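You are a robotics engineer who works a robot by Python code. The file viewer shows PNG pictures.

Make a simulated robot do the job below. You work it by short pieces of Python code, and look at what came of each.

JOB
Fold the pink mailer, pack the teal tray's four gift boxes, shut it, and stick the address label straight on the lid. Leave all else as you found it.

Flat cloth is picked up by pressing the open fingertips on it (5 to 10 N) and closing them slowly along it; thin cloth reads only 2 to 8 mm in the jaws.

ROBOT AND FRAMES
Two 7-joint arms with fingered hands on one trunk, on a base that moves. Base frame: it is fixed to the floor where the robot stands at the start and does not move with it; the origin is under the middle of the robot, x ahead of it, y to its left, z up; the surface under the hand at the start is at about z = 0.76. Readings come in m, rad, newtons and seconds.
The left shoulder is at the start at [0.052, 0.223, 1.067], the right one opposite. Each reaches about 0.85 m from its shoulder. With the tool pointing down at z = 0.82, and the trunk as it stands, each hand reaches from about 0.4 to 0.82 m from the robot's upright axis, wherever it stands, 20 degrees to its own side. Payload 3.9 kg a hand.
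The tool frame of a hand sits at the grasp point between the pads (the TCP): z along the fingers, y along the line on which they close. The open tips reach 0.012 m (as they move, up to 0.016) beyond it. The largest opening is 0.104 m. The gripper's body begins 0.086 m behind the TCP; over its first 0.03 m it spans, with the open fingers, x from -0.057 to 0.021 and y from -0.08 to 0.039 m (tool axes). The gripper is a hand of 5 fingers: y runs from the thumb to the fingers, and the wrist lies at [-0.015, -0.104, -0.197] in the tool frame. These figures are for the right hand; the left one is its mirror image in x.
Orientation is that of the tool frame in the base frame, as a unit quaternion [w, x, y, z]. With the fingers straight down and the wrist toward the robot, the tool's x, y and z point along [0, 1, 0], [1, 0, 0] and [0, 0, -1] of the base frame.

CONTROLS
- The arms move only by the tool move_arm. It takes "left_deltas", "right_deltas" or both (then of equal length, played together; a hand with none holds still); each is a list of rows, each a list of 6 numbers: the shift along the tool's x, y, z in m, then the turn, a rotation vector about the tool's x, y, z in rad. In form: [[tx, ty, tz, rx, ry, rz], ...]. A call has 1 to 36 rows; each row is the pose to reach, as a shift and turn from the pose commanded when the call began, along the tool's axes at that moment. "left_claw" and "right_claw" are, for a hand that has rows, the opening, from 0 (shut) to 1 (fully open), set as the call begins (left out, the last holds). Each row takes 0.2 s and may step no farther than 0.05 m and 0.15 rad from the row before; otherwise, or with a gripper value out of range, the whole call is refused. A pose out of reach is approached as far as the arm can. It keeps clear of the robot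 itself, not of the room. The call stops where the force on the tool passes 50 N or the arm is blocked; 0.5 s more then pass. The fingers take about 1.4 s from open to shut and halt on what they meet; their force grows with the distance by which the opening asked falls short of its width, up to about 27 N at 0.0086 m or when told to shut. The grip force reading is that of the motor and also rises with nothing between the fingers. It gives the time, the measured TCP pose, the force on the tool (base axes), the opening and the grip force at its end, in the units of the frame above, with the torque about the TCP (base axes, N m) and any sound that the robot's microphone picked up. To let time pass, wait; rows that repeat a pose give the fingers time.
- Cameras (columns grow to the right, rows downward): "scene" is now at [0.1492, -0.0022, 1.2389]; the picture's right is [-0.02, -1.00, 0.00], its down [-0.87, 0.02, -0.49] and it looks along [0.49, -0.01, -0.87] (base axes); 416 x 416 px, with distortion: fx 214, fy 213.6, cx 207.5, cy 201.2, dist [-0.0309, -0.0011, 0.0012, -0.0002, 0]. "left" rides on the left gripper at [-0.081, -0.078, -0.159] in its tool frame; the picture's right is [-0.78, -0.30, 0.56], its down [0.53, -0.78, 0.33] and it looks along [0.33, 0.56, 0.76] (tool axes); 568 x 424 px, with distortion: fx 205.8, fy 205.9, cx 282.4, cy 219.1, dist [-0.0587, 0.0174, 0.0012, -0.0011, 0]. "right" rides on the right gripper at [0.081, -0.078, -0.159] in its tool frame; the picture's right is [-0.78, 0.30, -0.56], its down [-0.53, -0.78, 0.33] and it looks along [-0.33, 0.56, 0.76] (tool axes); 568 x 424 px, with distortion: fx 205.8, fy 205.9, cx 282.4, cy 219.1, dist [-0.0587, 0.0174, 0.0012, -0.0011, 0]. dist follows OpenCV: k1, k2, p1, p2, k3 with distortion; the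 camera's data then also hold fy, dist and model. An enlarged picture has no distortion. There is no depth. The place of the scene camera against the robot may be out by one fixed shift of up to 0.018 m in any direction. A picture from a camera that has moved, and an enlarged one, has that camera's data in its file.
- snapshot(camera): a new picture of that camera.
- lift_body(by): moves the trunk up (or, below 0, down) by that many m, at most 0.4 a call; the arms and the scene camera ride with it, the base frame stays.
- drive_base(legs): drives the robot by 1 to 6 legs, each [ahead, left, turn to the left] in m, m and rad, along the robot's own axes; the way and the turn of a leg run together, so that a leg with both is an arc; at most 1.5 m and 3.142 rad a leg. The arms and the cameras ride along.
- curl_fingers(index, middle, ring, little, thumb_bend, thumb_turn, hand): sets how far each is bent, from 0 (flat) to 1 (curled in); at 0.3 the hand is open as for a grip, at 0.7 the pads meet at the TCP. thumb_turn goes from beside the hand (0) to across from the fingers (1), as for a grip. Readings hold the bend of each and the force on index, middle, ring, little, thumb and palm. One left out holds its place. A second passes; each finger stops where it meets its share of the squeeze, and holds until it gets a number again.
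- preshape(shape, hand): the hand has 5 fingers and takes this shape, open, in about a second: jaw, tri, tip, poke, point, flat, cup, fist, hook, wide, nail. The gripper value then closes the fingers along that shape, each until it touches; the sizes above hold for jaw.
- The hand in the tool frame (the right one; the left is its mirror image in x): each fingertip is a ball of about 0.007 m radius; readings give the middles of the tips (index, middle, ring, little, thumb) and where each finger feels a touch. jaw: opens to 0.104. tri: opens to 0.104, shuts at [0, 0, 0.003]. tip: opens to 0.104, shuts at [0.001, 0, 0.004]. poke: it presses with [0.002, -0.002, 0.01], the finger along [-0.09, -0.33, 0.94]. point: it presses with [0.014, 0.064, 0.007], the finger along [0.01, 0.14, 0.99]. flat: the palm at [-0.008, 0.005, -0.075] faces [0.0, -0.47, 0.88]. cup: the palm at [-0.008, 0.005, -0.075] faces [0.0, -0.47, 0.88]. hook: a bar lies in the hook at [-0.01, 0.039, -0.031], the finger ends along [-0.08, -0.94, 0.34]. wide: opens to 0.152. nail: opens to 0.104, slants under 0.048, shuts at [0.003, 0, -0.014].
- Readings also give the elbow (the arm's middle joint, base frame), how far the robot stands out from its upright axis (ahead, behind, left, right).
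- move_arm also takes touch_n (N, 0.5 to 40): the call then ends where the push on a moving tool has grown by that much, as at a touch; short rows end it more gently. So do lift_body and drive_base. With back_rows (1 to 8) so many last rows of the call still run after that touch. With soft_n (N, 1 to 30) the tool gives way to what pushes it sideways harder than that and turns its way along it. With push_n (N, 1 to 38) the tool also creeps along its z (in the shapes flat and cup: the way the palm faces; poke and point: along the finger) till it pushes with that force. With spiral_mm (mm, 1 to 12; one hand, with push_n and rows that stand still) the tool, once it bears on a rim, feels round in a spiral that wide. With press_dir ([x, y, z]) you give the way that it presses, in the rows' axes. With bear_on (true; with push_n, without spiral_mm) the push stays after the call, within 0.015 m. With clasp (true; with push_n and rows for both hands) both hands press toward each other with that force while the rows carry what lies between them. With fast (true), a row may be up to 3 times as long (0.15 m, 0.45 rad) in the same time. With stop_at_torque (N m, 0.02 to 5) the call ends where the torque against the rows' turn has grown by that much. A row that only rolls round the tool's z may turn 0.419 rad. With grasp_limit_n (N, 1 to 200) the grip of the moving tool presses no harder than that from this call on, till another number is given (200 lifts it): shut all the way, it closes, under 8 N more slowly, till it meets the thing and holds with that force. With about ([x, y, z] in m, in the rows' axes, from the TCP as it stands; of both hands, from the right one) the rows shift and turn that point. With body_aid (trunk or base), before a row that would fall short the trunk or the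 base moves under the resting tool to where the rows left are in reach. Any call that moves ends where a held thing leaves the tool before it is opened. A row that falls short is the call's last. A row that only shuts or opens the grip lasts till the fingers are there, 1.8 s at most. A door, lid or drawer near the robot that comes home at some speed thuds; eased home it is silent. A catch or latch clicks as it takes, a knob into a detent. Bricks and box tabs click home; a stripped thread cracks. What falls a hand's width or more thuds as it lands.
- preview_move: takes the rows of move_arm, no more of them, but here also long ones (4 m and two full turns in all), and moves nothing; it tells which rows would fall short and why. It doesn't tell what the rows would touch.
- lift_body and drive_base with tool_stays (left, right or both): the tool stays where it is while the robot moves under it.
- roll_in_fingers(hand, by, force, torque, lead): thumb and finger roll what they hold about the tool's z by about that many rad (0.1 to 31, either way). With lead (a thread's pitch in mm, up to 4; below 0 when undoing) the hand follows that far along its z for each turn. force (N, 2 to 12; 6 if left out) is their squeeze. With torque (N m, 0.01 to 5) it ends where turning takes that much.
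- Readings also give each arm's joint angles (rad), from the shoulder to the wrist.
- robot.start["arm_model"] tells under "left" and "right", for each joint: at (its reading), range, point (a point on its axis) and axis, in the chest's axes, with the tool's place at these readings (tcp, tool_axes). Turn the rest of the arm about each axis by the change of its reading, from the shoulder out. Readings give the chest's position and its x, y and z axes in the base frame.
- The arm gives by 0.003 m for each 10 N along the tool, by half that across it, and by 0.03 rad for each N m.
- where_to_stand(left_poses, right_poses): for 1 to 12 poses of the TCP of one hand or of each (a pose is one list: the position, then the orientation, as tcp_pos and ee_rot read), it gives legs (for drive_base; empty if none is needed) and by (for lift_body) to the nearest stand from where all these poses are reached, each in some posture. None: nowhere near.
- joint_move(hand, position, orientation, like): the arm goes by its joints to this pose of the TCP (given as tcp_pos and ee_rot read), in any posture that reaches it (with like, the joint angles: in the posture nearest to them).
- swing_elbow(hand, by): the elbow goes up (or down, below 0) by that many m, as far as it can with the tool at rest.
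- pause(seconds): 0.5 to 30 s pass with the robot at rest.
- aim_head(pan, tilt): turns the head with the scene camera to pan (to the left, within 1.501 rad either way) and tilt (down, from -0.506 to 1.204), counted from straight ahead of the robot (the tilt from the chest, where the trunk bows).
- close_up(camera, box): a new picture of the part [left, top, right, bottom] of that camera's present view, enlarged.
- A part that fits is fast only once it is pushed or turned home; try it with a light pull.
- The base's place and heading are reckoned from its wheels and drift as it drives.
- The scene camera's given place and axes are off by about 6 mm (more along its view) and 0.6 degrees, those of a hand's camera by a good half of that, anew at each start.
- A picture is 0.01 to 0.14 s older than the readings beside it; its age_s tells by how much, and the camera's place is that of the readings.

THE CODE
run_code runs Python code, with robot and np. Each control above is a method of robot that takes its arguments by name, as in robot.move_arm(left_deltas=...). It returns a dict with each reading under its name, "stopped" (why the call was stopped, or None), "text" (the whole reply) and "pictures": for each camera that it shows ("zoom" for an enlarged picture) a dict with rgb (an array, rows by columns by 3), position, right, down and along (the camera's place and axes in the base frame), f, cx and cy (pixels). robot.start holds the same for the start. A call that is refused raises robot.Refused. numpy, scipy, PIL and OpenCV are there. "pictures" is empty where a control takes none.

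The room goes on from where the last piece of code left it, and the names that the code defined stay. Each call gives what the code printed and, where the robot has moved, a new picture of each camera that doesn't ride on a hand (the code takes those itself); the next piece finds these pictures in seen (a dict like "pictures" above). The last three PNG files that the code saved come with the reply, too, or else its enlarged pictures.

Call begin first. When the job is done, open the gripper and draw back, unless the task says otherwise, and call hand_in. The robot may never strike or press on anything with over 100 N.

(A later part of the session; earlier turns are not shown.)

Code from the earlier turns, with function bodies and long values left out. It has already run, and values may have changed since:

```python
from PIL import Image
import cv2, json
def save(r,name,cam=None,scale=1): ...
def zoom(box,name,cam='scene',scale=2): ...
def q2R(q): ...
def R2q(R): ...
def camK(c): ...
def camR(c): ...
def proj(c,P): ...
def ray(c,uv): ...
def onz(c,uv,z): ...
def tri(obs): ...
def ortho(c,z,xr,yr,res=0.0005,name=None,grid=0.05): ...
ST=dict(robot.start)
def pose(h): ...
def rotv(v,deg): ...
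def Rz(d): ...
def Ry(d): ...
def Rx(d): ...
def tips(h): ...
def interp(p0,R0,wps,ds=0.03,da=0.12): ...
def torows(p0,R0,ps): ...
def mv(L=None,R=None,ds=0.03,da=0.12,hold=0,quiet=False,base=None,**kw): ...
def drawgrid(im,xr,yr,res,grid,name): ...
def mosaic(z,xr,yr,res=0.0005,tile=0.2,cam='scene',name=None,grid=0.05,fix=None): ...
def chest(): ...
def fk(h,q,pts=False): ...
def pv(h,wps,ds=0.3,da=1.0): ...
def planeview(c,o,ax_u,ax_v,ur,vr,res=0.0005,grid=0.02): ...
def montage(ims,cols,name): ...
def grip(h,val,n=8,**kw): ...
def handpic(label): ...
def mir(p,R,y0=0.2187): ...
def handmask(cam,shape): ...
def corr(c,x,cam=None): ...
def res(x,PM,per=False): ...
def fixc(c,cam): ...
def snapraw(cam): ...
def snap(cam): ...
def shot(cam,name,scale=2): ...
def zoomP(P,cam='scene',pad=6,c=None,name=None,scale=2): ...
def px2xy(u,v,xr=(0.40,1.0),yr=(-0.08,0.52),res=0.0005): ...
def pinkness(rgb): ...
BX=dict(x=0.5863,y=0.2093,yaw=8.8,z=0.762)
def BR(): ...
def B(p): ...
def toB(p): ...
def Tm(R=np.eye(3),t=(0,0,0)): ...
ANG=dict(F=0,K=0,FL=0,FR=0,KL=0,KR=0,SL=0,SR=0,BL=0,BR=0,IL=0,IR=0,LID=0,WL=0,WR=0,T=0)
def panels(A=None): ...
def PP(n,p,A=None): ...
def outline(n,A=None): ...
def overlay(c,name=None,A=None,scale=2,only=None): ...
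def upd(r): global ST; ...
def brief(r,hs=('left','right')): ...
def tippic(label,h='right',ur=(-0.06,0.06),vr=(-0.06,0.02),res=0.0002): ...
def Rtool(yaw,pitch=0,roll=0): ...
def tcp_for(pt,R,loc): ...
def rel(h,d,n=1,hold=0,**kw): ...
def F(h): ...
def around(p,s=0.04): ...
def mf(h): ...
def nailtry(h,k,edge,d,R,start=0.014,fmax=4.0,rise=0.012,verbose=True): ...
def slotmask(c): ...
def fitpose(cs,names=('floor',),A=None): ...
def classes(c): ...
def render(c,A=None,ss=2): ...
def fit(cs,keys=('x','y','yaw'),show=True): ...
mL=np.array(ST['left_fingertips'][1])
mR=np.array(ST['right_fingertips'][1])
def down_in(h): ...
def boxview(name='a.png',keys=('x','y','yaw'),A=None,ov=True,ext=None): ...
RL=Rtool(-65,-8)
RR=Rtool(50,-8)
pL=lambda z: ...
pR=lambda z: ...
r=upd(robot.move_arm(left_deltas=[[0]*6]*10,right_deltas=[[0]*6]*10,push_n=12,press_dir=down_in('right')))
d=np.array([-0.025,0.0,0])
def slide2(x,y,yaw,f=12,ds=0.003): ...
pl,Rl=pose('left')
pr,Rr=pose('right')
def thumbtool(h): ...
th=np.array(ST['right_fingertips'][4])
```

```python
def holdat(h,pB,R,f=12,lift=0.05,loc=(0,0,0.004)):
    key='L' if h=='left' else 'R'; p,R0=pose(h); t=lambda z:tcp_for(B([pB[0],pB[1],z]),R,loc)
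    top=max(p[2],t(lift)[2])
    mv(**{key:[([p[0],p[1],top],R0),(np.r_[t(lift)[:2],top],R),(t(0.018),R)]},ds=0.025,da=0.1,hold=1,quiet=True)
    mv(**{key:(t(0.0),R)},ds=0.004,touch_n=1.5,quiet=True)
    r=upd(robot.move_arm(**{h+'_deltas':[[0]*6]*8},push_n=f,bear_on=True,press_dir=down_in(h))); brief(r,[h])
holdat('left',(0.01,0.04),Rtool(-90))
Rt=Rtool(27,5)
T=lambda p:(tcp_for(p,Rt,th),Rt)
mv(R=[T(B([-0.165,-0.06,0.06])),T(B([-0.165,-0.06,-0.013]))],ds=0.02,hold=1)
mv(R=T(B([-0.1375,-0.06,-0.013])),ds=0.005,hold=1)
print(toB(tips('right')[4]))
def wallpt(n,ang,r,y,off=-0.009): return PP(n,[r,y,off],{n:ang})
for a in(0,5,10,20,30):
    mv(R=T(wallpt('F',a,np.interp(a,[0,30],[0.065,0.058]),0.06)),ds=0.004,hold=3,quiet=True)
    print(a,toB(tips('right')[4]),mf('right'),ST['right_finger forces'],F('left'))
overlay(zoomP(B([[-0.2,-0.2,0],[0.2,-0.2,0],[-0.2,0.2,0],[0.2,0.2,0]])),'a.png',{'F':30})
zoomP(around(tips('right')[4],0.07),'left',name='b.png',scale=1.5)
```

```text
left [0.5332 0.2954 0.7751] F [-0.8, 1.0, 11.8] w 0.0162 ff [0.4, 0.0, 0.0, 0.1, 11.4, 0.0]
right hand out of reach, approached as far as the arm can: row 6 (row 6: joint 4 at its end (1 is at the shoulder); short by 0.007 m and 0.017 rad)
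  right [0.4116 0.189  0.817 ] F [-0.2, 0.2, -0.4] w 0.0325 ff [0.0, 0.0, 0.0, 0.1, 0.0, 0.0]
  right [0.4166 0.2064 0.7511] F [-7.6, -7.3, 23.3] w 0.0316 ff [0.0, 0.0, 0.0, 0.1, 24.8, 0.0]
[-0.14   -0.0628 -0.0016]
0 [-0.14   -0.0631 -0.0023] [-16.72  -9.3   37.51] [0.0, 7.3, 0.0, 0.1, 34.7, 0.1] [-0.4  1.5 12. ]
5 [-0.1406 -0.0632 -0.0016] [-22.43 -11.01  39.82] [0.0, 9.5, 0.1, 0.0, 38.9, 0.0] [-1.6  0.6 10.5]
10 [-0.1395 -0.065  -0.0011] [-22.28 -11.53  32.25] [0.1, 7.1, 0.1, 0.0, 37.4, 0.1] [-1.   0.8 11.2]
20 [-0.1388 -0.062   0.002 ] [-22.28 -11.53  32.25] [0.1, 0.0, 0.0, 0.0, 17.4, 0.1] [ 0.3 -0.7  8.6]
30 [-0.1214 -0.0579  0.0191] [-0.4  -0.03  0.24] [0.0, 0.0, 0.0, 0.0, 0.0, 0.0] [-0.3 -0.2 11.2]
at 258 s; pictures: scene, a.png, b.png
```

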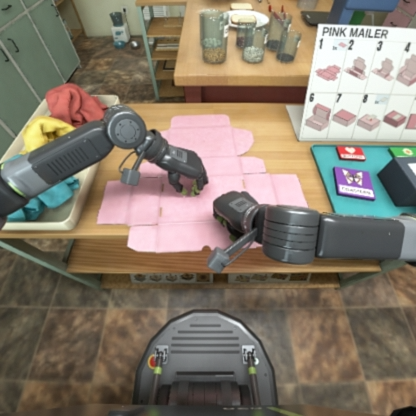

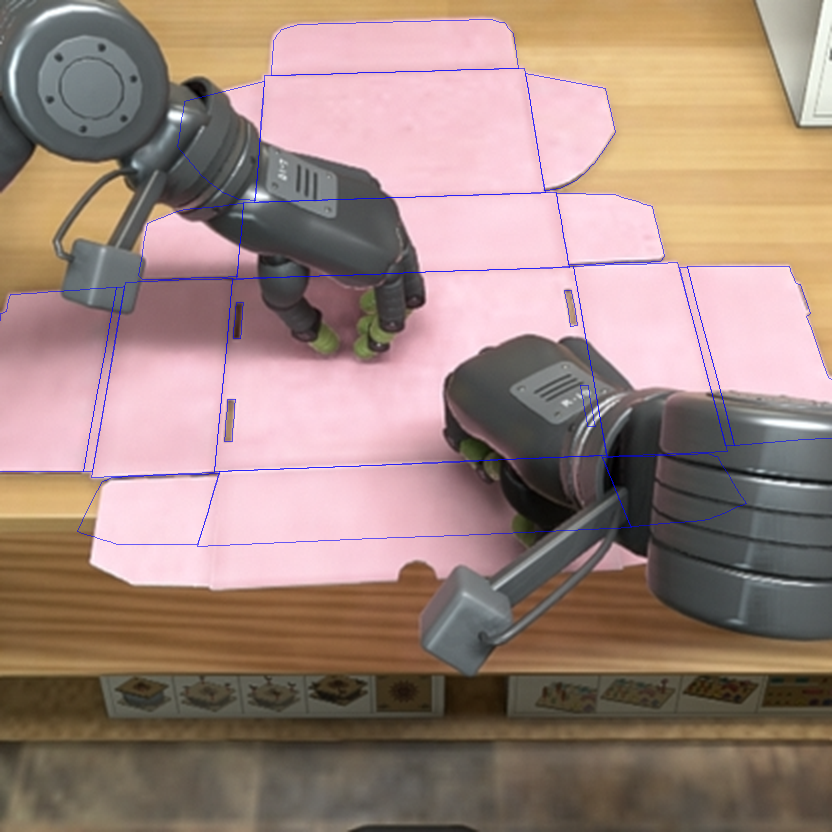

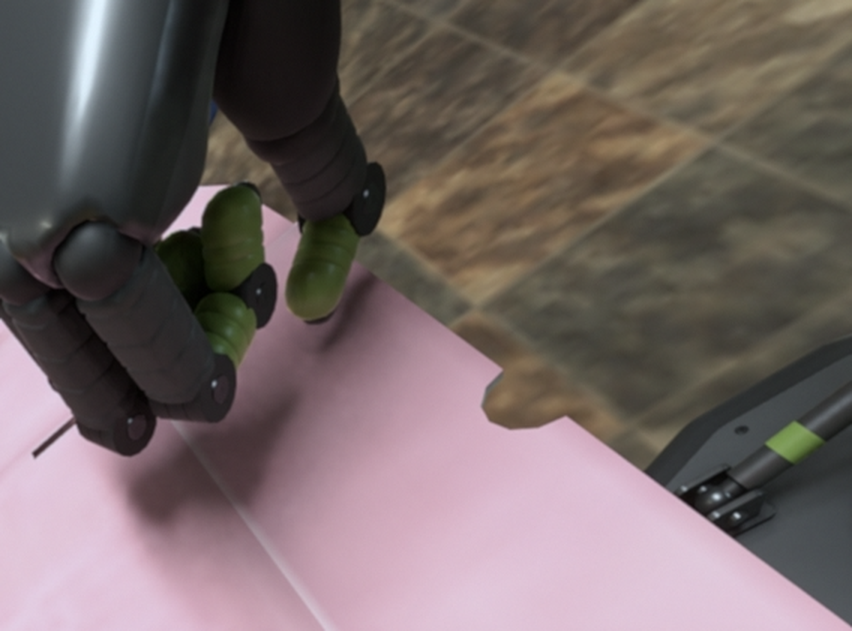

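```python
class Halt(Exception): pass
_mv=mv
def mv(L=None,R=None,ok=False,guard=None,**kw):
    """halts on any stop, unless it is the touch that was asked for (touch_n); guard = touch_n that is not expected"""
    if guard: kw['touch_n']=guard
    r=_mv(L=L,R=R,**kw); s=r['stopped']
    if s and not ok:
        if guard or 'as much as was asked' not in s:
            brief(r); raise Halt(s)
    return r
pl,Rl=pose('left'); pr,Rr=pose('right')
mv(L=(pl+[0,0.0,0.02],Rl),R=(pr+[0.01,0.0,0.02],Rr),ds=0.01)
r=upd(robot.lift_body(by=0.08)); brief(r); print(ST['chest position'],ST['chest axes'],ST['stands out'])
upd(robot.aim_head(pan=0.0,tilt=0.9))
c=boxview()
for yaw in(27,35,45):
    R=Rtool(yaw,5); print(yaw,end=' '); pv('right',[(tcp_for(B([-0.165,-0.06,0.04]),R,th),R),(tcp_for(B([-0.165,-0.06,-0.015]),R,th),R),(tcp_for(B([-0.13,-0.06,0.03]),R,th),R),(tcp_for(B([-0.07,-0.06,0.06]),R,th),R)],ds=0.02)
```

```text
left [0.5324 0.2964 0.7881] F [-0.2, 0.5, -0.1] w 0.017 ff [0.0, 0.0, 0.0, 0.1, 0.0, 0.1]
  right [0.4459 0.2089 0.7906] F [0.5, 0.2, 0.5] w 0.0327 ff [0.0, 0.0, 0.0, 0.1, 0.1, 0.1]
  left [0.5333 0.295  0.8675] F [-0.6, 0.4, 0.1] w 0.0172 ff [0.0, 0.1, 0.0, 0.0, 0.0, 0.1]
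  right [0.4468 0.2081 0.8703] F [-0.4, -0.1, 0.0] w 0.0327 ff [0.0, 0.0, 0.0, 0.1, 0.0, 0.0]
[0.0451, 0.2572, 1.1461] [[0.998, 0.0009, -0.0631], [-0.0009, 1.0, 0.0001], [0.0631, 0.0, 0.998]] [0.542, 0.387, 0.434, 0.465]
fit {'x': 0.5256, 'y': 0.2563, 'yaw': 2.7879} cost 405
27 right every row is in reach
35 right every row is in reach
45 right every row is in reach
at 261 s; pictures: scene, a.png
```

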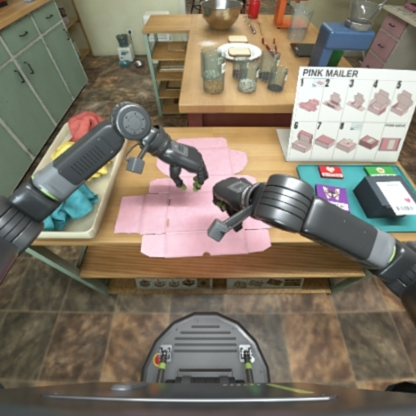

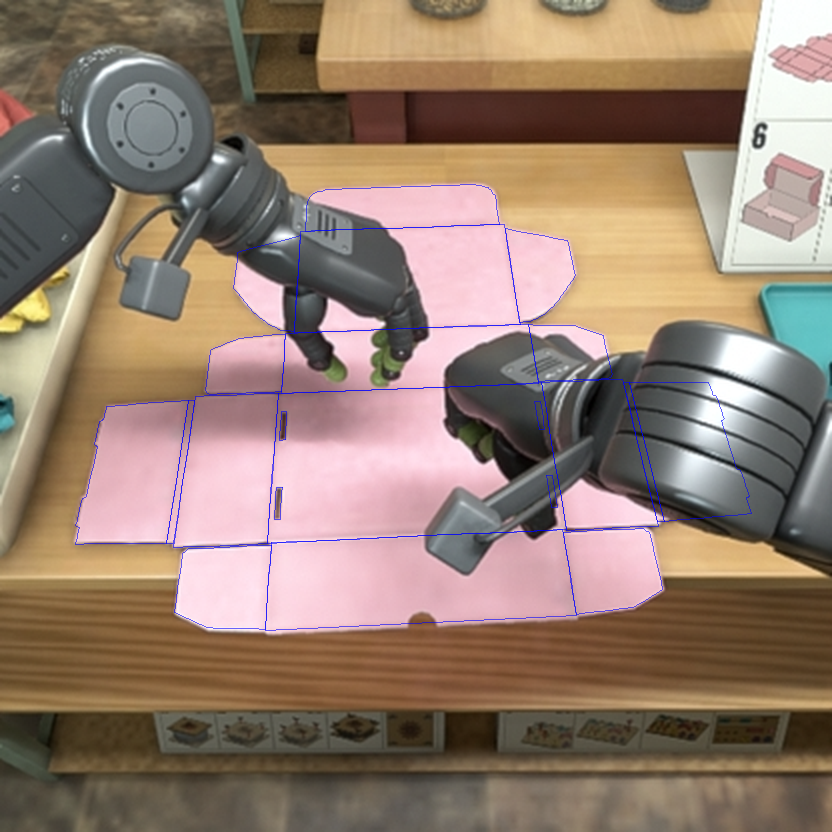

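```python
holdat('left',(0.01,0.04),Rtool(-90))
th=np.array(ST['right_fingertips'][4]); Rt=Rtool(27,5)
mv(R=[T(B([-0.165,-0.06,0.05])),T(B([-0.165,-0.06,0.02]))],ds=0.02,hold=1)
mv(R=[T(B([-0.165,-0.06,-0.012])),T(B([-0.1375,-0.06,-0.012]))],ds=0.005,hold=1,guard=5)
print(toB(tips('right')[4]))
for a in(0,5,10,20,30):
    mv(R=T(wallpt('F',a,np.interp(a,[0,30],[0.065,0.058]),0.06)),ds=0.004,hold=3,quiet=True,guard=8)
    print(a,toB(tips('right')[4]),mf('right'),ST['right_finger forces'],F('left'))
overlay(zoomP(B([[-0.2,-0.2,0],[0.2,-0.2,0],[-0.2,0.2,0],[0.2,0.2,0]])),'a.png',{'F':30})
zoomP(around(tips('right')[4],0.07),'left',name='b.png',scale=1.5)
```

```text
left [0.5354 0.2965 0.7751] F [0.9, 0.4, 9.7] w 0.0167 ff [3.0, 0.0, 0.0, 0.0, 7.2, 0.0]
  right [0.392  0.2073 0.7722] F [-0.2, 0.1, -0.9] w 0.0327 ff [0.0, 0.0, 0.0, 0.1, 0.0, 0.1]
  right [0.4223 0.2061 0.7413] F [-2.2, -0.6, -1.5] w 0.0331 ff [0.0, 0.1, 0.0, 0.1, 1.5, 0.0]
[-0.1374 -0.0612 -0.0112]
0 [-0.1365 -0.0612 -0.0092] [-0.97 -0.59 -1.65] [0.1, 0.0, 0.0, 0.0, 2.1, 0.1] [ 0.8  1.2 12.3]
5 [-0.1394 -0.0595 -0.0034] [ 0.22 -0.5  -2.45] [0.0, 0.0, 0.0, 0.1, 2.0, 0.0] [-0.6  1.2 13. ]
10 [-0.1363 -0.0604  0.0012] [-1.65 -0.43 -2.08] [0.1, 0.1, 0.1, 0.1, 2.4, 0.0] [-0.9  2.1 12.5]
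20 [-0.1342 -0.0605  0.012 ] [-1.7  -0.92 -3.53] [0.0, 0.0, 0.0, 0.1, 3.7, 0.0] [ 0.   0.9 12. ]
30 [-0.1298 -0.0596  0.0196] [-2.98 -2.74 -3.96] [0.0, 0.0, 0.0, 0.1, 4.8, 0.0] [ 0.6  1.5 12. ]
at 279 s; pictures: scene, a.png, b.png
```

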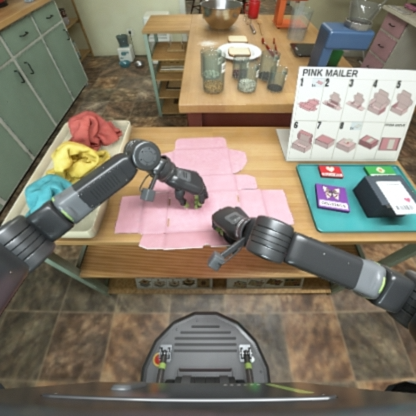

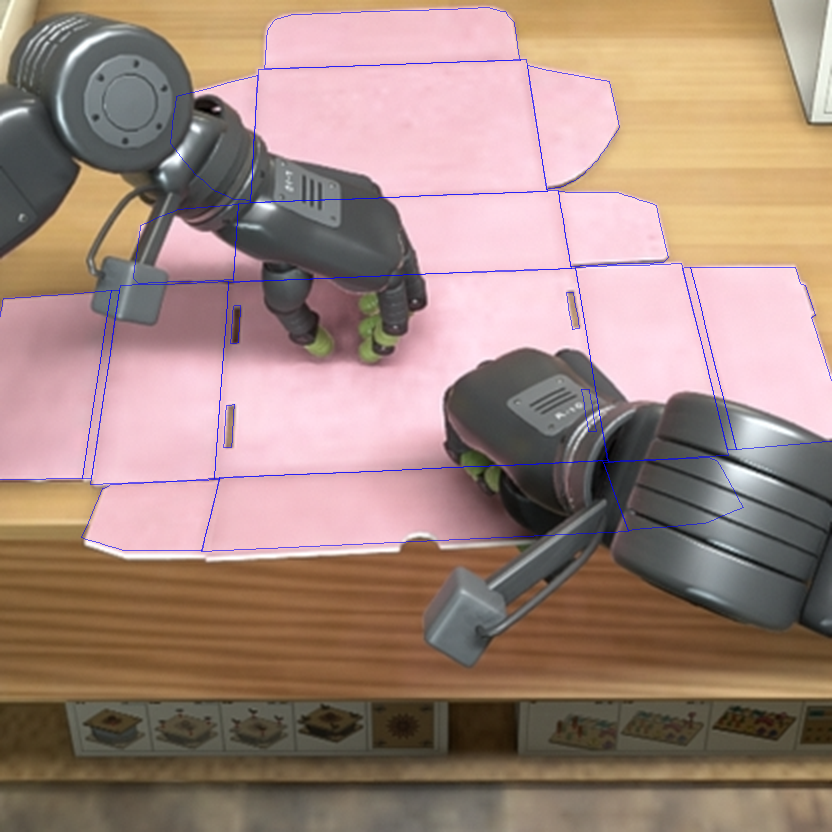

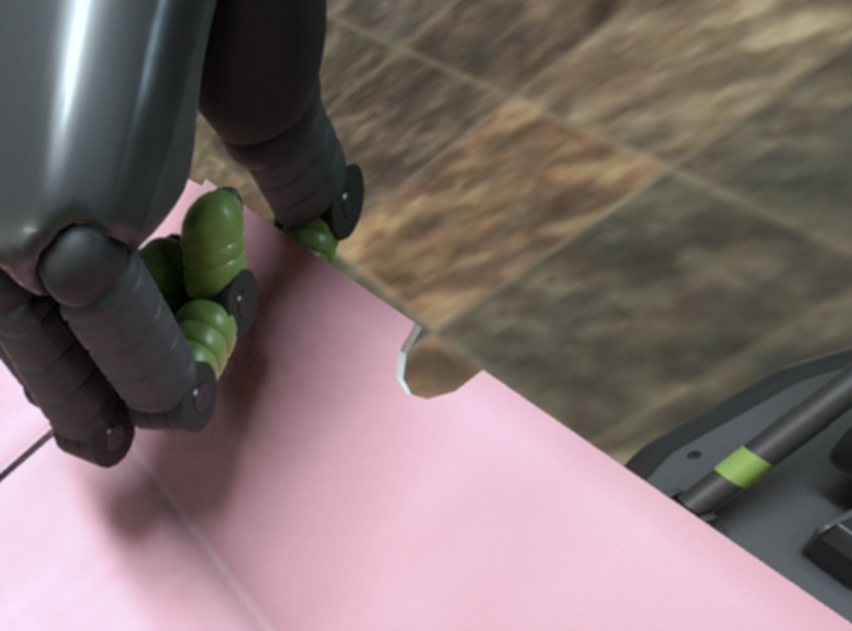

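```python
r=upd(robot.move_arm(left_deltas=[[0]*6]*6,push_n=20,bear_on=True,press_dir=down_in('left'))); brief(r,['left'])
for a in(40,50,60,70,80,90,100,110):
    mv(R=T(wallpt('F',a,0.058,0.06)),ds=0.005,hold=3,quiet=True,guard=8)
    print(a,toB(tips('right')[4]),mf('right'),ST['right_finger forces'],F('left'))
overlay(zoomP(B([[-0.2,-0.2,0],[0.2,-0.2,0],[-0.2,0.2,0],[0.2,0.2,0]])),'a.png',{'F':110})
zoomP(around(tips('right')[4],0.07),'left',name='b.png',scale=1.5)
```

```text
left [0.5358 0.2966 0.7751] F [-0.5, 2.2, 19.9] w 0.0174 ff [4.2, 0.0, 0.0, 0.0, 15.7, 0.2]
40 [-0.125  -0.0602  0.029 ] [-2.11 -0.99 -4.28] [0.0, 0.0, 0.1, 0.1, 4.8, 0.1] [ 0.5  1.2 19.9]
50 [-0.1197 -0.0605  0.0382] [-1.53 -0.85 -3.89] [0.1, 0.1, 0.0, 0.0, 3.7, 0.0] [-0.6  0.8 19.4]
60 [-0.1125 -0.0605  0.043 ] [-2.98 -1.21 -3.27] [0.0, 0.0, 0.1, 0.1, 4.4, 0.0] [-0.4  0.3 19.8]
70 [-0.1035 -0.0607  0.0501] [-3.31 -0.96 -2.93] [0.0, 0.0, 0.1, 0.0, 4.1, 0.0] [ 1.4  0.3 20. ]
80 [-0.0949 -0.0606  0.0554] [-3.39 -0.31 -2.13] [0.1, 0.0, 0.1, 0.0, 3.7, 0.0] [ 0.4  1.2 20.5]
90 [-0.0864 -0.0603  0.0564] [-3.2  -1.97 -1.5 ] [0.1, 0.0, 0.1, 0.0, 3.7, 0.0] [ 1.   1.2 19.6]
100 [-0.0742 -0.0603  0.0588] [-3.96 -1.58 -0.24] [0.0, 0.0, 0.0, 0.1, 3.8, 0.1] [ 0.3  0.6 18.3]
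110 [-0.0616 -0.0604  0.058 ] [-3.83 -0.89  1.82] [0.0, 0.0, 0.1, 0.1, 4.1, 0.1] [ 3.6  1.1 18.7]
at 292 s; pictures: scene, a.png, b.png
```

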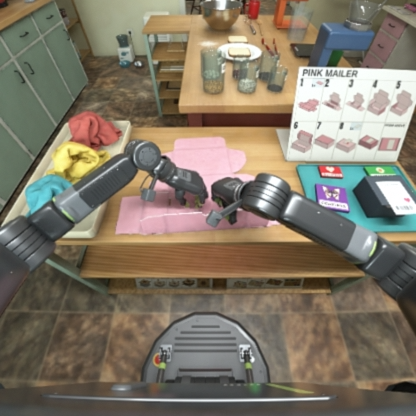

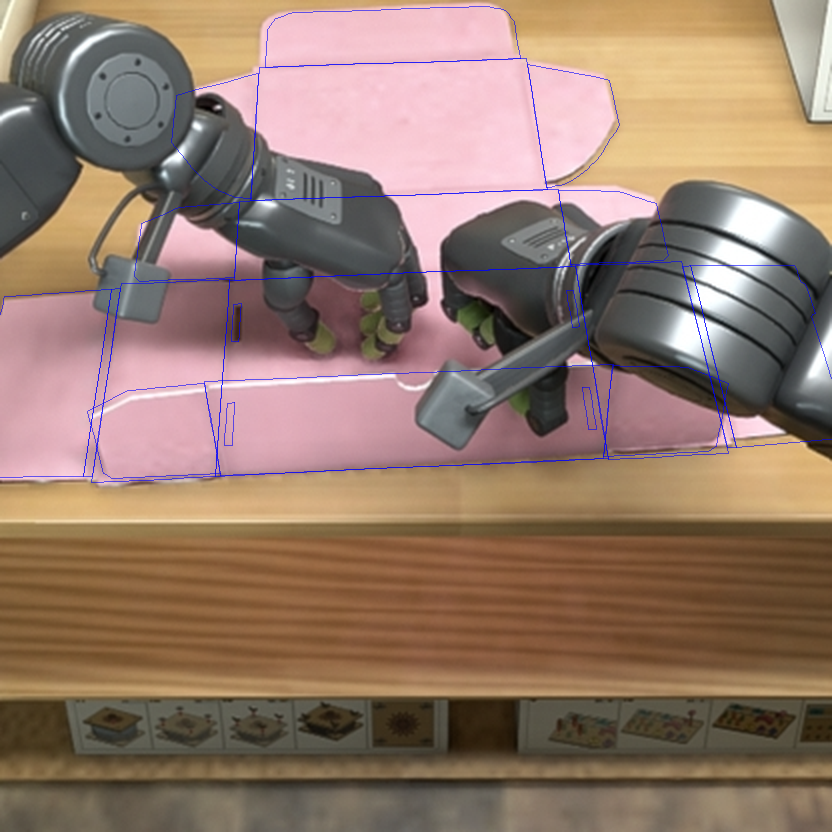

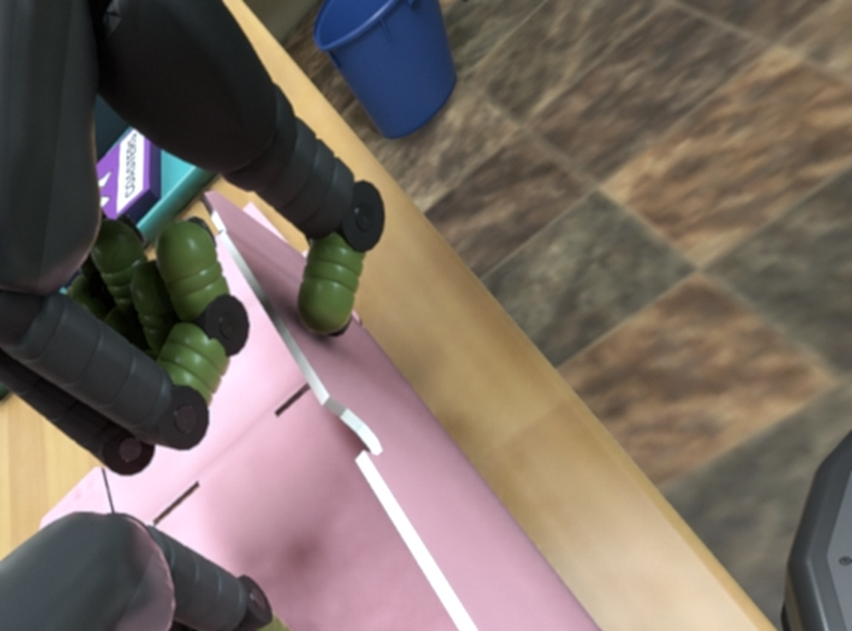

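```python
for a in(105,100,95,90,85,80,70,60):
    mv(R=T(wallpt('F',a,0.058,0.06)),ds=0.005,hold=3,quiet=True,guard=8)
    print(a,toB(tips('right')[4]),mf('right'),ST['right_finger forces'])
    if ST['right_finger forces'][4]<0.25: break
mv(R=T(wallpt('F',a-15,0.062,0.07)),ds=0.008,hold=1)
upd(robot.pause(seconds=3))
overlay(zoomP(B([[-0.2,-0.2,0],[0.2,-0.2,0],[-0.2,0.2,0],[0.2,0.2,0]])),'a.png',{'F':a+3})
overlay(zoomP(B([[-0.1,-0.2,0],[-0.05,-0.2,0.07],[-0.1,0.1,0],[-0.07,0.1,0.07]]),'left'),'b.png',{'F':a+3},scale=1.5)
```

```text
105 [-0.0683 -0.0599  0.0583] [-2.4   0.64  0.63] [0.0, 0.0, 0.1, 0.0, 2.5, 0.0]
100 [-0.0719 -0.0602  0.0574] [-1.71 -0.14  0.58] [0.0, 0.0, 0.0, 0.0, 2.0, 0.0]
95 [-0.0789 -0.0584  0.058 ] [-1.48 -0.38 -0.13] [0.0, 0.0, 0.0, 0.1, 1.9, 0.0]
90 [-0.0832 -0.059   0.0572] [-0.84 -0.16 -0.01] [0.1, 0.1, 0.1, 0.0, 0.8, 0.0]
85 [-0.0872 -0.06    0.0579] [-0.63  0.18 -0.5 ] [0.0, 0.1, 0.0, 0.1, 0.6, 0.0]
80 [-0.0937 -0.0598  0.0543] [0.09 0.38 0.2 ] [0.0, 0.1, 0.0, 0.1, 0.3, 0.1]
70 [-0.1003 -0.0604  0.0523] [ 0.06  0.21 -0.44] [0.1, 0.1, 0.0, 0.0, 0.0, 0.0]
  right [0.4422 0.197  0.7989] F [-0.4, 0.1, 0.8] w 0.0329 ff [0.5, 0.1, 0.0, 0.0, 0.0, 0.0]
at 306 s; pictures: scene, a.png, b.png
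```

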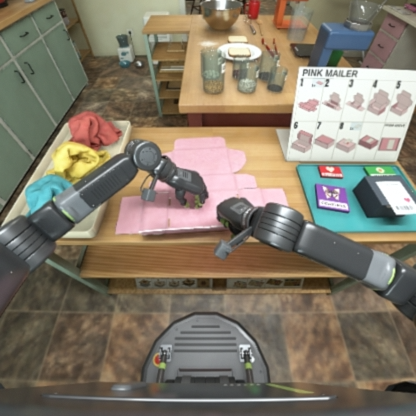

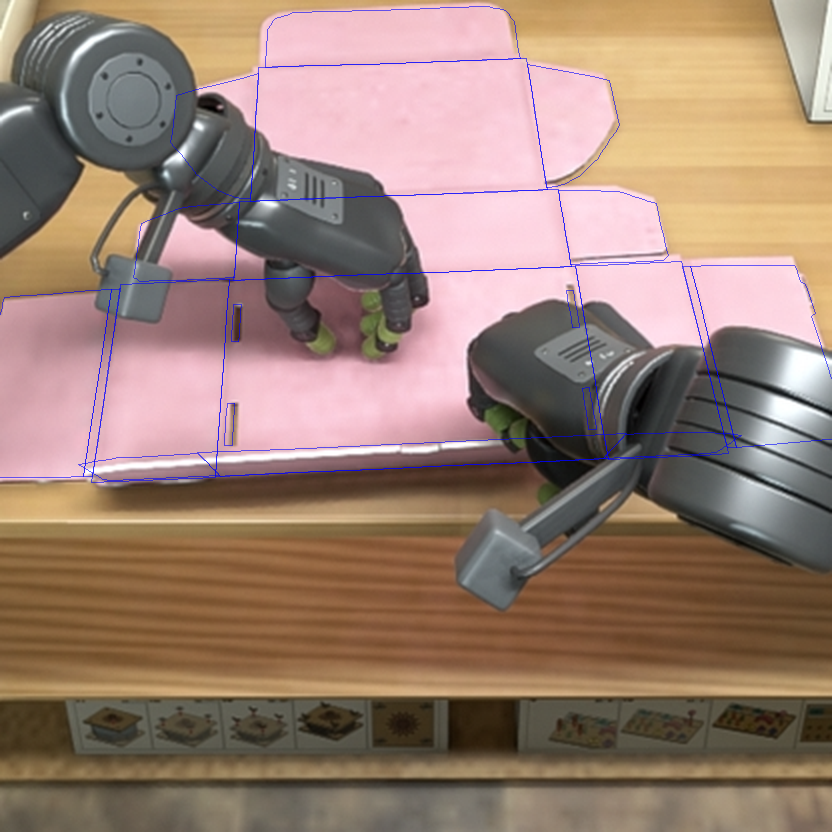

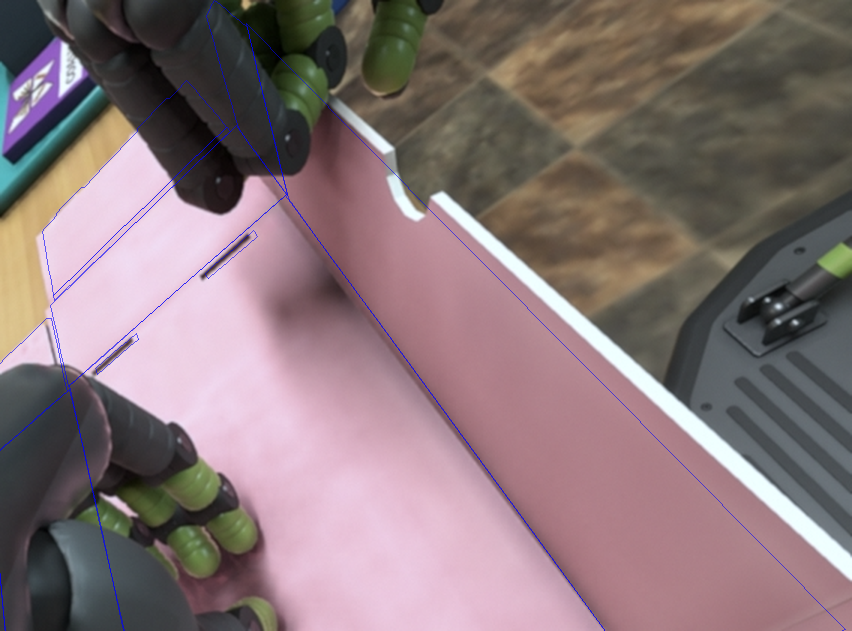

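```python
Rt=Rtool(15,5)
mv(R=[T(wallpt('F',68,0.06,0.08)),T(wallpt('F',85,0.058,0.08))],ds=0.006,quiet=True,guard=8)
mv(R=[T(wallpt('F',a,0.058,0.08)) for a in(95,105,115,123)],ds=0.006,hold=5,guard=9); print(toB(tips('right')[4]),mf('right'))
overlay(zoomP(B([[-0.1,-0.2,0],[-0.05,-0.2,0.07],[-0.1,0.1,0],[-0.07,0.1,0.07]]),'left'),'a.png',{'F':123},scale=1.5)
mv(R=[T(wallpt('F',a,0.06,0.08)) for a in(110,95,82)]+[T(wallpt('F',82,0.12,0.08))],ds=0.008,hold=1)
upd(robot.pause(seconds=2))
c=zoomP(B([[-0.2,-0.2,0],[0.2,-0.2,0],[-0.2,0.2,0],[0.2,0.2,0]])); ANG['F']=90; fit(c); overlay(c,'b.png')
overlay(zoomP(B([[-0.1,-0.2,0],[-0.05,-0.2,0.07],[-0.1,0.1,0],[-0.07,0.1,0.07]]),'left'),'c.png',scale=1.5)
```

```text
right [0.5135 0.1851 0.8082] F [-3.9, -1.0, 1.5] w 0.034 ff [0.0, 0.0, 0.1, 0.0, 3.9, 0.1]
[-0.052  -0.0788  0.0537] [-3.72 -0.38  0.89]
  right [0.4644 0.1822 0.8705] F [-0.6, -0.5, -0.2] w 0.0333 ff [0.0, 0.0, 0.0, 0.0, 0.1, 0.0]
fit {'x': 0.5286, 'y': 0.2545, 'yaw': 4.1534} cost 1180
at 316 s; pictures: scene, a.png, b.png, c.png
```

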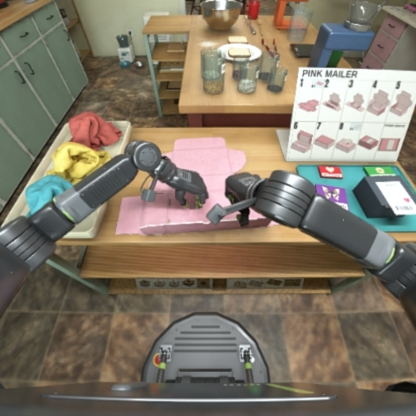

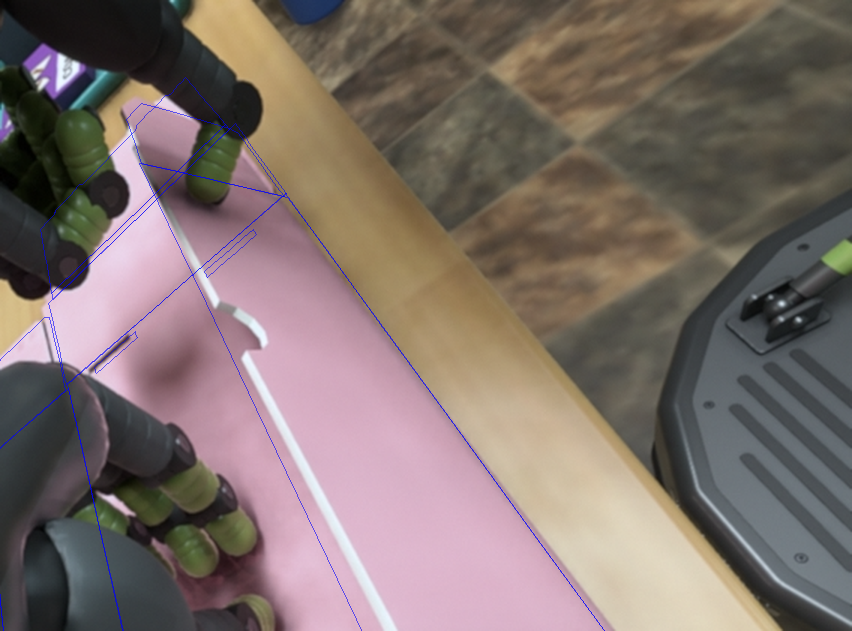

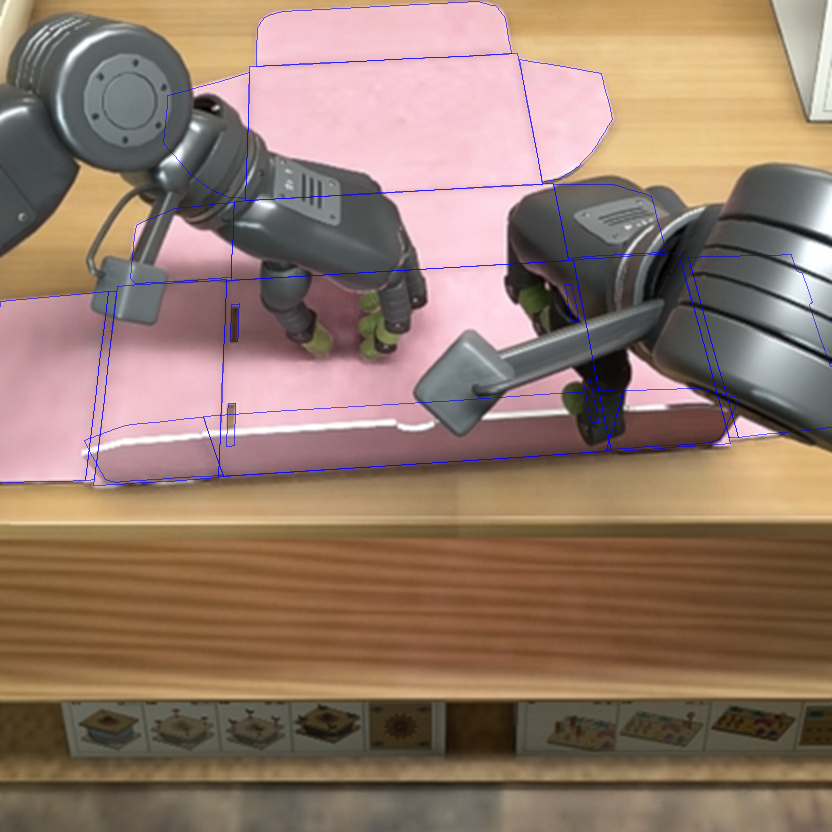

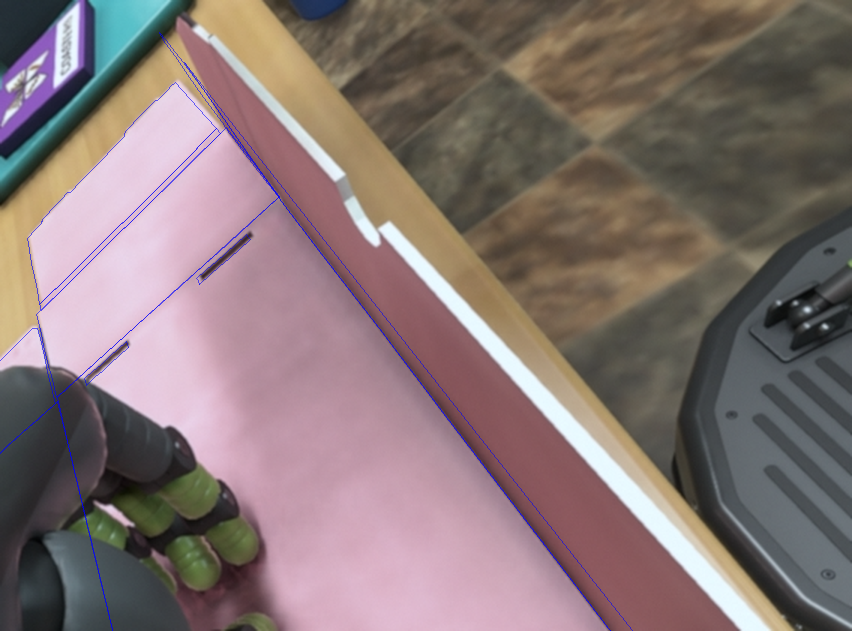

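```python
def whiteness(c):
    f=c['rgb'].astype(np.float32); return cv2.GaussianBlur(f.min(-1)-1.5*(f.max(-1)-f.min(-1)),(0,0),0.7)
def samp(im,uv):
    H,W=im.shape[:2]; ok=(uv[:,0]>0)&(uv[:,0]<W-1)&(uv[:,1]>0)&(uv[:,1]<H-1)
    v=cv2.remap(im,uv[:,:1].astype(np.float32),uv[:,1:].astype(np.float32),cv2.INTER_LINEAR).ravel(); return v,ok
EDG={'F':[((.07,-.11),(.07,-.015)),((.07,.015),(.07,.11))],
     'FL':[((0,.069),(.042,.066)),((.042,.066),(.067,.053))],'KR':[((0,.069),(.042,.066)),((.042,.066),(.067,.053))],
     'FR':[((0,-.069),(.042,-.066)),((.042,-.066),(.067,-.053))],'KL':[((0,-.069),(.042,-.066)),((.042,-.066),(.067,-.053))],
     'T':[((.065,-.08),(.065,.08))],'IL':[((.07,-.066),(.07,.066))],'IR':[((.07,-.066),(.07,.066))]}
def edgepts(n,A=None,n_=25):
    P=np.concatenate([np.linspace(a,b,n_) for a,b in EDG[n]]); return PP(n,np.c_[P,np.full(len(P),-0.001)],A)
def scan(cs,key,lo,hi,edge=None,setit=True,step=0.5):
    if isinstance(cs,dict): cs=[cs]
    out=[]
    for c in cs:
        w=whiteness(c); S=[]
        As=np.arange(lo,hi,step)
        for a in As:
            v,ok=samp(w,proj(c,edgepts(edge or key,{key:a}))); S.append(np.mean(np.sort(v[ok])[len(v[ok])//3:]) if ok.sum()>8 else -999)
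        S=np.array(S); k=S.argmax(); m=(S>S[k]-0.25*(S[k]-np.median(S)))&(abs(As-As[k])<5); out.append((round(As[m].mean(),1),round(S[k]-np.median(S))))
    print(key,out)
    if setit: ANG[key]=float(np.average([o[0] for o in out],weights=[max(o[1],1) for o in out]))
cl=zoomP(B([[-0.1,-0.2,0],[-0.05,-0.2,0.07],[-0.1,0.1,0],[-0.07,0.1,0.07]]),'left')
scan([c,cl],'F',60,110)
upd(robot.pause(seconds=10))
c=zoomP(B([[-0.2,-0.2,0],[0.2,-0.2,0],[-0.2,0.2,0],[0.2,0.2,0]]));cl=zoomP(B([[-0.1,-0.2,0],[-0.05,-0.2,0.07],[-0.1,0.1,0],[-0.07,0.1,0.07]]),'left')
scan([c,cl],'F',60,110); overlay(cl,'a.png',scale=1.5)
```

```text
F [(np.float64(82.5), 118), (np.float64(81.2), 161)]
F [(np.float64(82.5), 119), (np.float64(81.5), 171)]
at 326 s; pictures: scene, a.png
```

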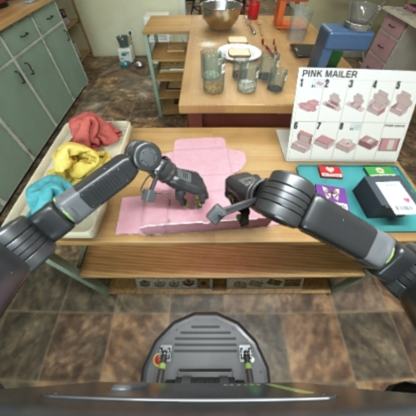

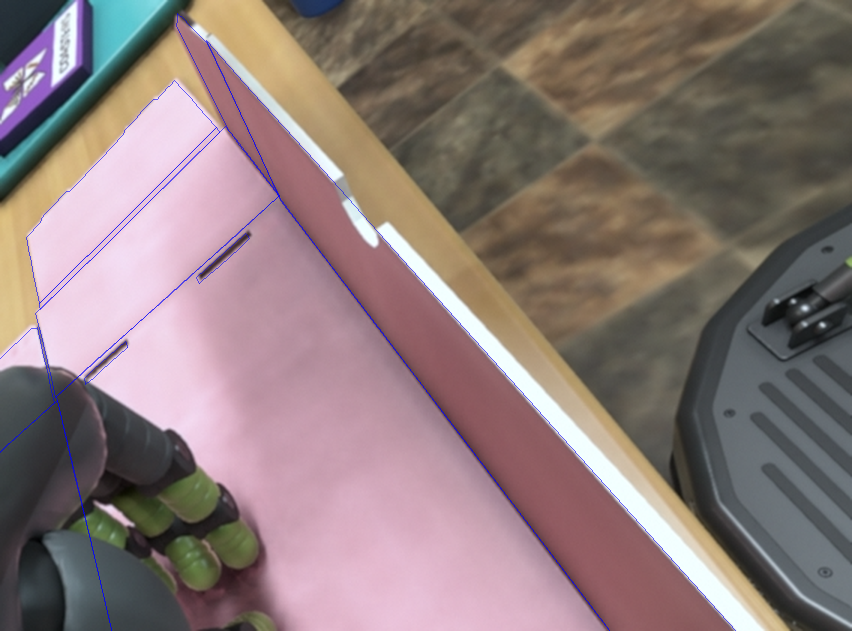

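```python
mv(R=[T(wallpt('F',76,0.09,0.08)),T(wallpt('F',76,0.06,0.08))],ds=0.01,quiet=True)
mv(R=[T(wallpt('F',a,0.058,0.08)) for a in(90,100,110,120,131)],ds=0.006,hold=5,guard=9); print(toB(tips('right')[4]),mf('right'))
cl=zoomP(B([[-0.1,-0.2,0],[-0.02,-0.2,0.07],[-0.1,0.1,0],[-0.02,0.1,0.07]]),'left'); scan(cl,'F',100,150)
mv(R=[T(wallpt('F',a,0.06,0.08)) for a in(115,100,85)]+[T(wallpt('F',85,0.12,0.08))],ds=0.008,hold=1)
c=zoomP(B([[-0.2,-0.2,0],[0.2,-0.2,0],[-0.2,0.2,0],[0.2,0.2,0]])); ANG['F']=90; fit(c)
cl=zoomP(B([[-0.1,-0.2,0],[-0.05,-0.2,0.07],[-0.1,0.1,0],[-0.07,0.1,0.07]]),'left')
scan([c,cl],'F',60,110); overlay(c,'a.png')
```

```text
right [0.5255 0.1827 0.8049] F [-4.2, -0.4, 1.2] w 0.0341 ff [0.1, 0.1, 0.0, 0.1, 4.3, 0.0]
[-0.0445 -0.0793  0.0509] [-4.69 -0.55  1.18]
F [(np.float64(133.2), 78)]
  right [0.4767 0.1779 0.8719] F [1.5, 0.3, 0.1] w 0.0329 ff [0.0, 0.0, 0.1, 0.0, 0.0, 0.0]
fit {'x': 0.5286, 'y': 0.2544, 'yaw': 4.1982} cost 1676
F [(np.float64(92.8), 148), (np.float64(92.0), 170)]
at 335 s; pictures: scene, a.png
```

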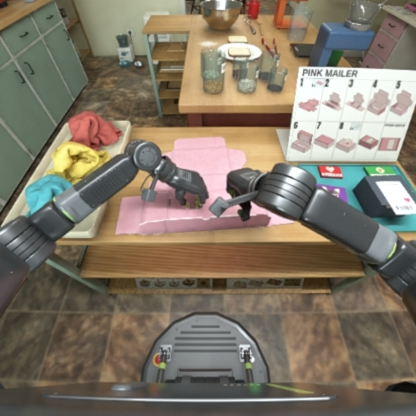

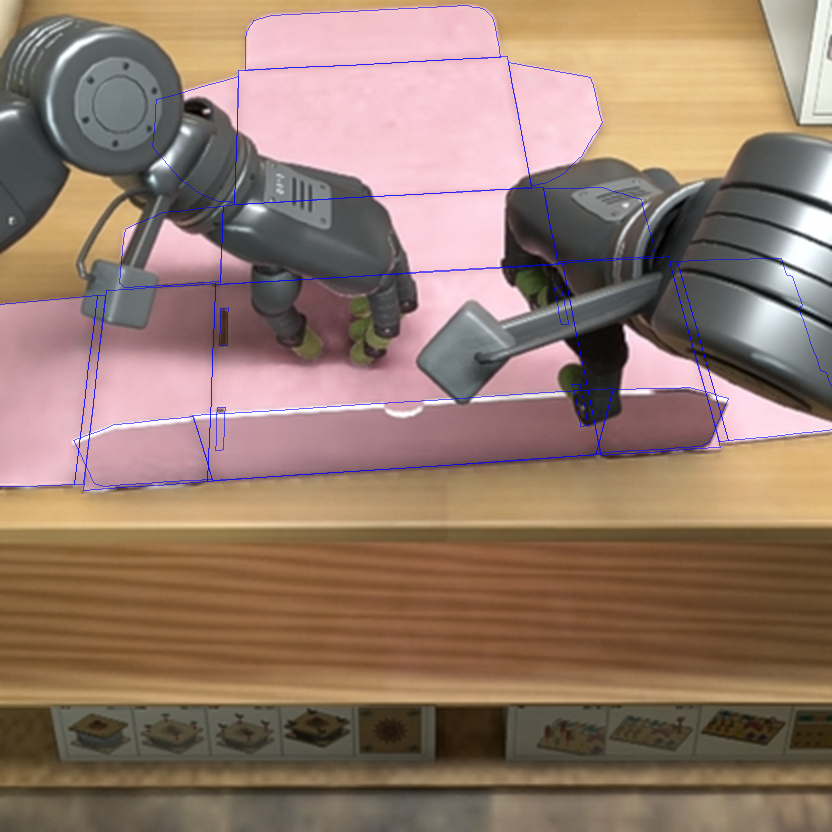

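```python
ey=BR()[:,1]; ex=BR()[:,0]
Rt=Rtool(72,12)
pv('right',[T(B([0.22,-0.19,0.10])),T(B([0.22,-0.185,0.007]))])
p,R=pose('right')
mv(R=[(p+[0,0,0.02],R),T(B([0.05,-0.18,0.13])),T(B([0.22,-0.183,0.06])),T(B([0.22,-0.183,0.022]))],ds=0.025,da=0.1,hold=1)
mv(R=T(B([0.22,-0.183,0.0])),ds=0.003,touch_n=1.5); print(toB(tips('right')[4]))
for i in range(10):
    rel('right',ey*0.002,1,hold=3,push_n=2.0,press_dir=down_in('right')); print(toB(tips('right')[4]),mf('right')@BR(),ST['right_finger forces'][4])
    if mf('right')@ey<-2.2 or toB(tips('right')[4])[1]>-0.166: break
zoomP(around(tips('right')[4],0.035),'right',name='a.png',scale=1.5)
zoomP(around(tips('right')[4],0.05),'scene',name='b.png',scale=2)
```

```text
right right hand would fall short: row 2, 3 (row 2: the arm is stretched; short by 0.034 m and 0.122 rad; the last pose is in reach with the trunk moved by -0.2 m; with body_aid the robot looks for a place from which the rows are in reach)
right hand out of reach, approached as far as the arm can: row 18 (row 18: the arm is stretched; short by 0.01 m and 0.0 rad)
  right [0.7179 0.119  0.8383] F [0.7, 0.5, -1.0] w 0.0329 ff [0.0, 0.1, 0.1, 0.0, 0.1, 0.1]
right hand out of reach, approached as far as the arm can: row 2 (row 2: the arm is stretched; short by 0.004 m and 0.0 rad)
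  right [0.7186 0.121  0.8356] F [-0.7, 0.3, 0.9] w 0.0329 ff [0.0, 0.0, 0.1, 0.1, 0.0, 0.0]
[ 0.1679 -0.1808  0.0784]
[ 0.1668 -0.1789  0.075 ] [ 0.0185 -0.0214 -0.01  ] 0.1
[ 0.1663 -0.178   0.0729] [-0.0348  0.0727  0.13  ] 0.1
[ 0.1668 -0.1736  0.0692] [ 0.1503 -0.001   0.02  ] 0.0
[ 0.1654 -0.1723  0.0662] [ 0.3189 -0.1638 -0.23  ] 0.1
[ 0.1651 -0.171   0.062 ] [-0.0917  0.117   0.06  ] 0.1
[ 0.1639 -0.1693  0.0599] [-0.1591 -0.1187  0.17  ] 0.0
[ 0.1645 -0.1662  0.0561] [ 0.0672  0.0953 -0.12  ] 0.0
[ 0.1637 -0.1635  0.0527] [-0.3183  0.4445  0.15  ] 0.1
at 350 s; pictures: scene, a.png, b.png
```

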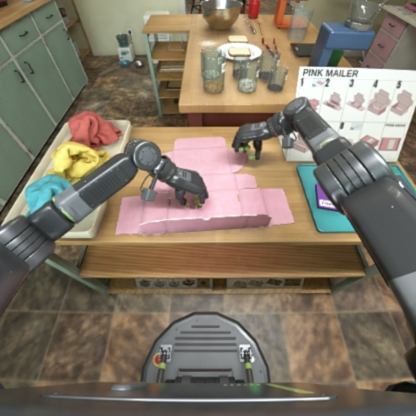

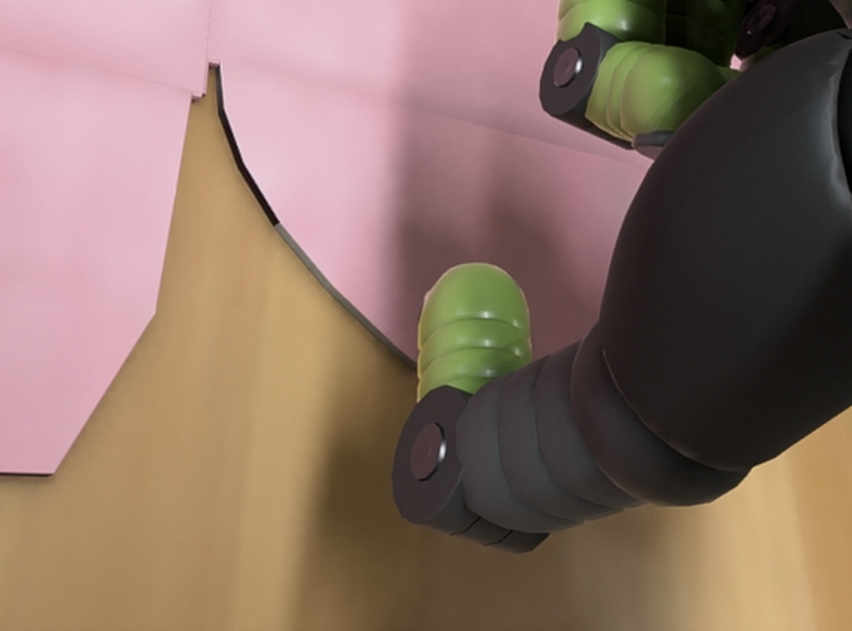

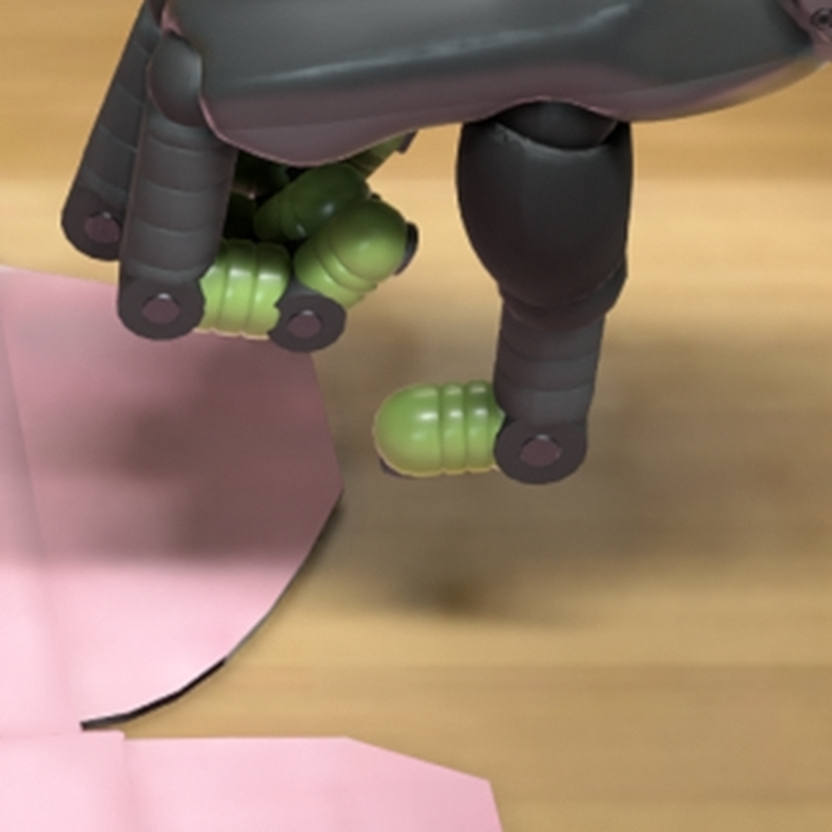

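```python
def mv(L=None,R=None,ok=False,guard=None,**kw):
    if guard: kw['touch_n']=guard
    r=_mv(L=L,R=R,**kw); s=r['stopped']
    if not ok:
        if 'out of reach' in r['text'] or 'fell short' in r['text']: brief(r); raise Halt('reach')
        if s and (guard or 'as much as was asked' not in s): brief(r); raise Halt(s)
    return r
pl,Rl=pose('left'); pr,Rr=pose('right')
mv(R=[(pr+[-0.03,0,0.04],Rr),([0.52,0.02,0.93],Rtool(40))],ds=0.03)
mv(L=[(pl+[0,0,0.11],Rl),([0.52,0.46,0.93],Rtool(-50))],ds=0.03)
upd(robot.aim_head(pan=-0.3,tilt=0.8))
cS=shot('scene','a.png',2); cR=shot('right','b.png',2)
```

```text
right [0.5208 0.0167 0.9298] F [-0.2, -0.5, 0.2] w 0.0329 ff [0.0, 0.0, 0.1, 0.0, 0.0, 0.0]
  left [0.5187 0.4634 0.9201] F [-0.2, 0.6, 0.2] w 0.017 ff [0.0, 0.0, 0.1, 0.0, 0.0, 0.0]
at 357 s; pictures: scene, a.png, b.png
```

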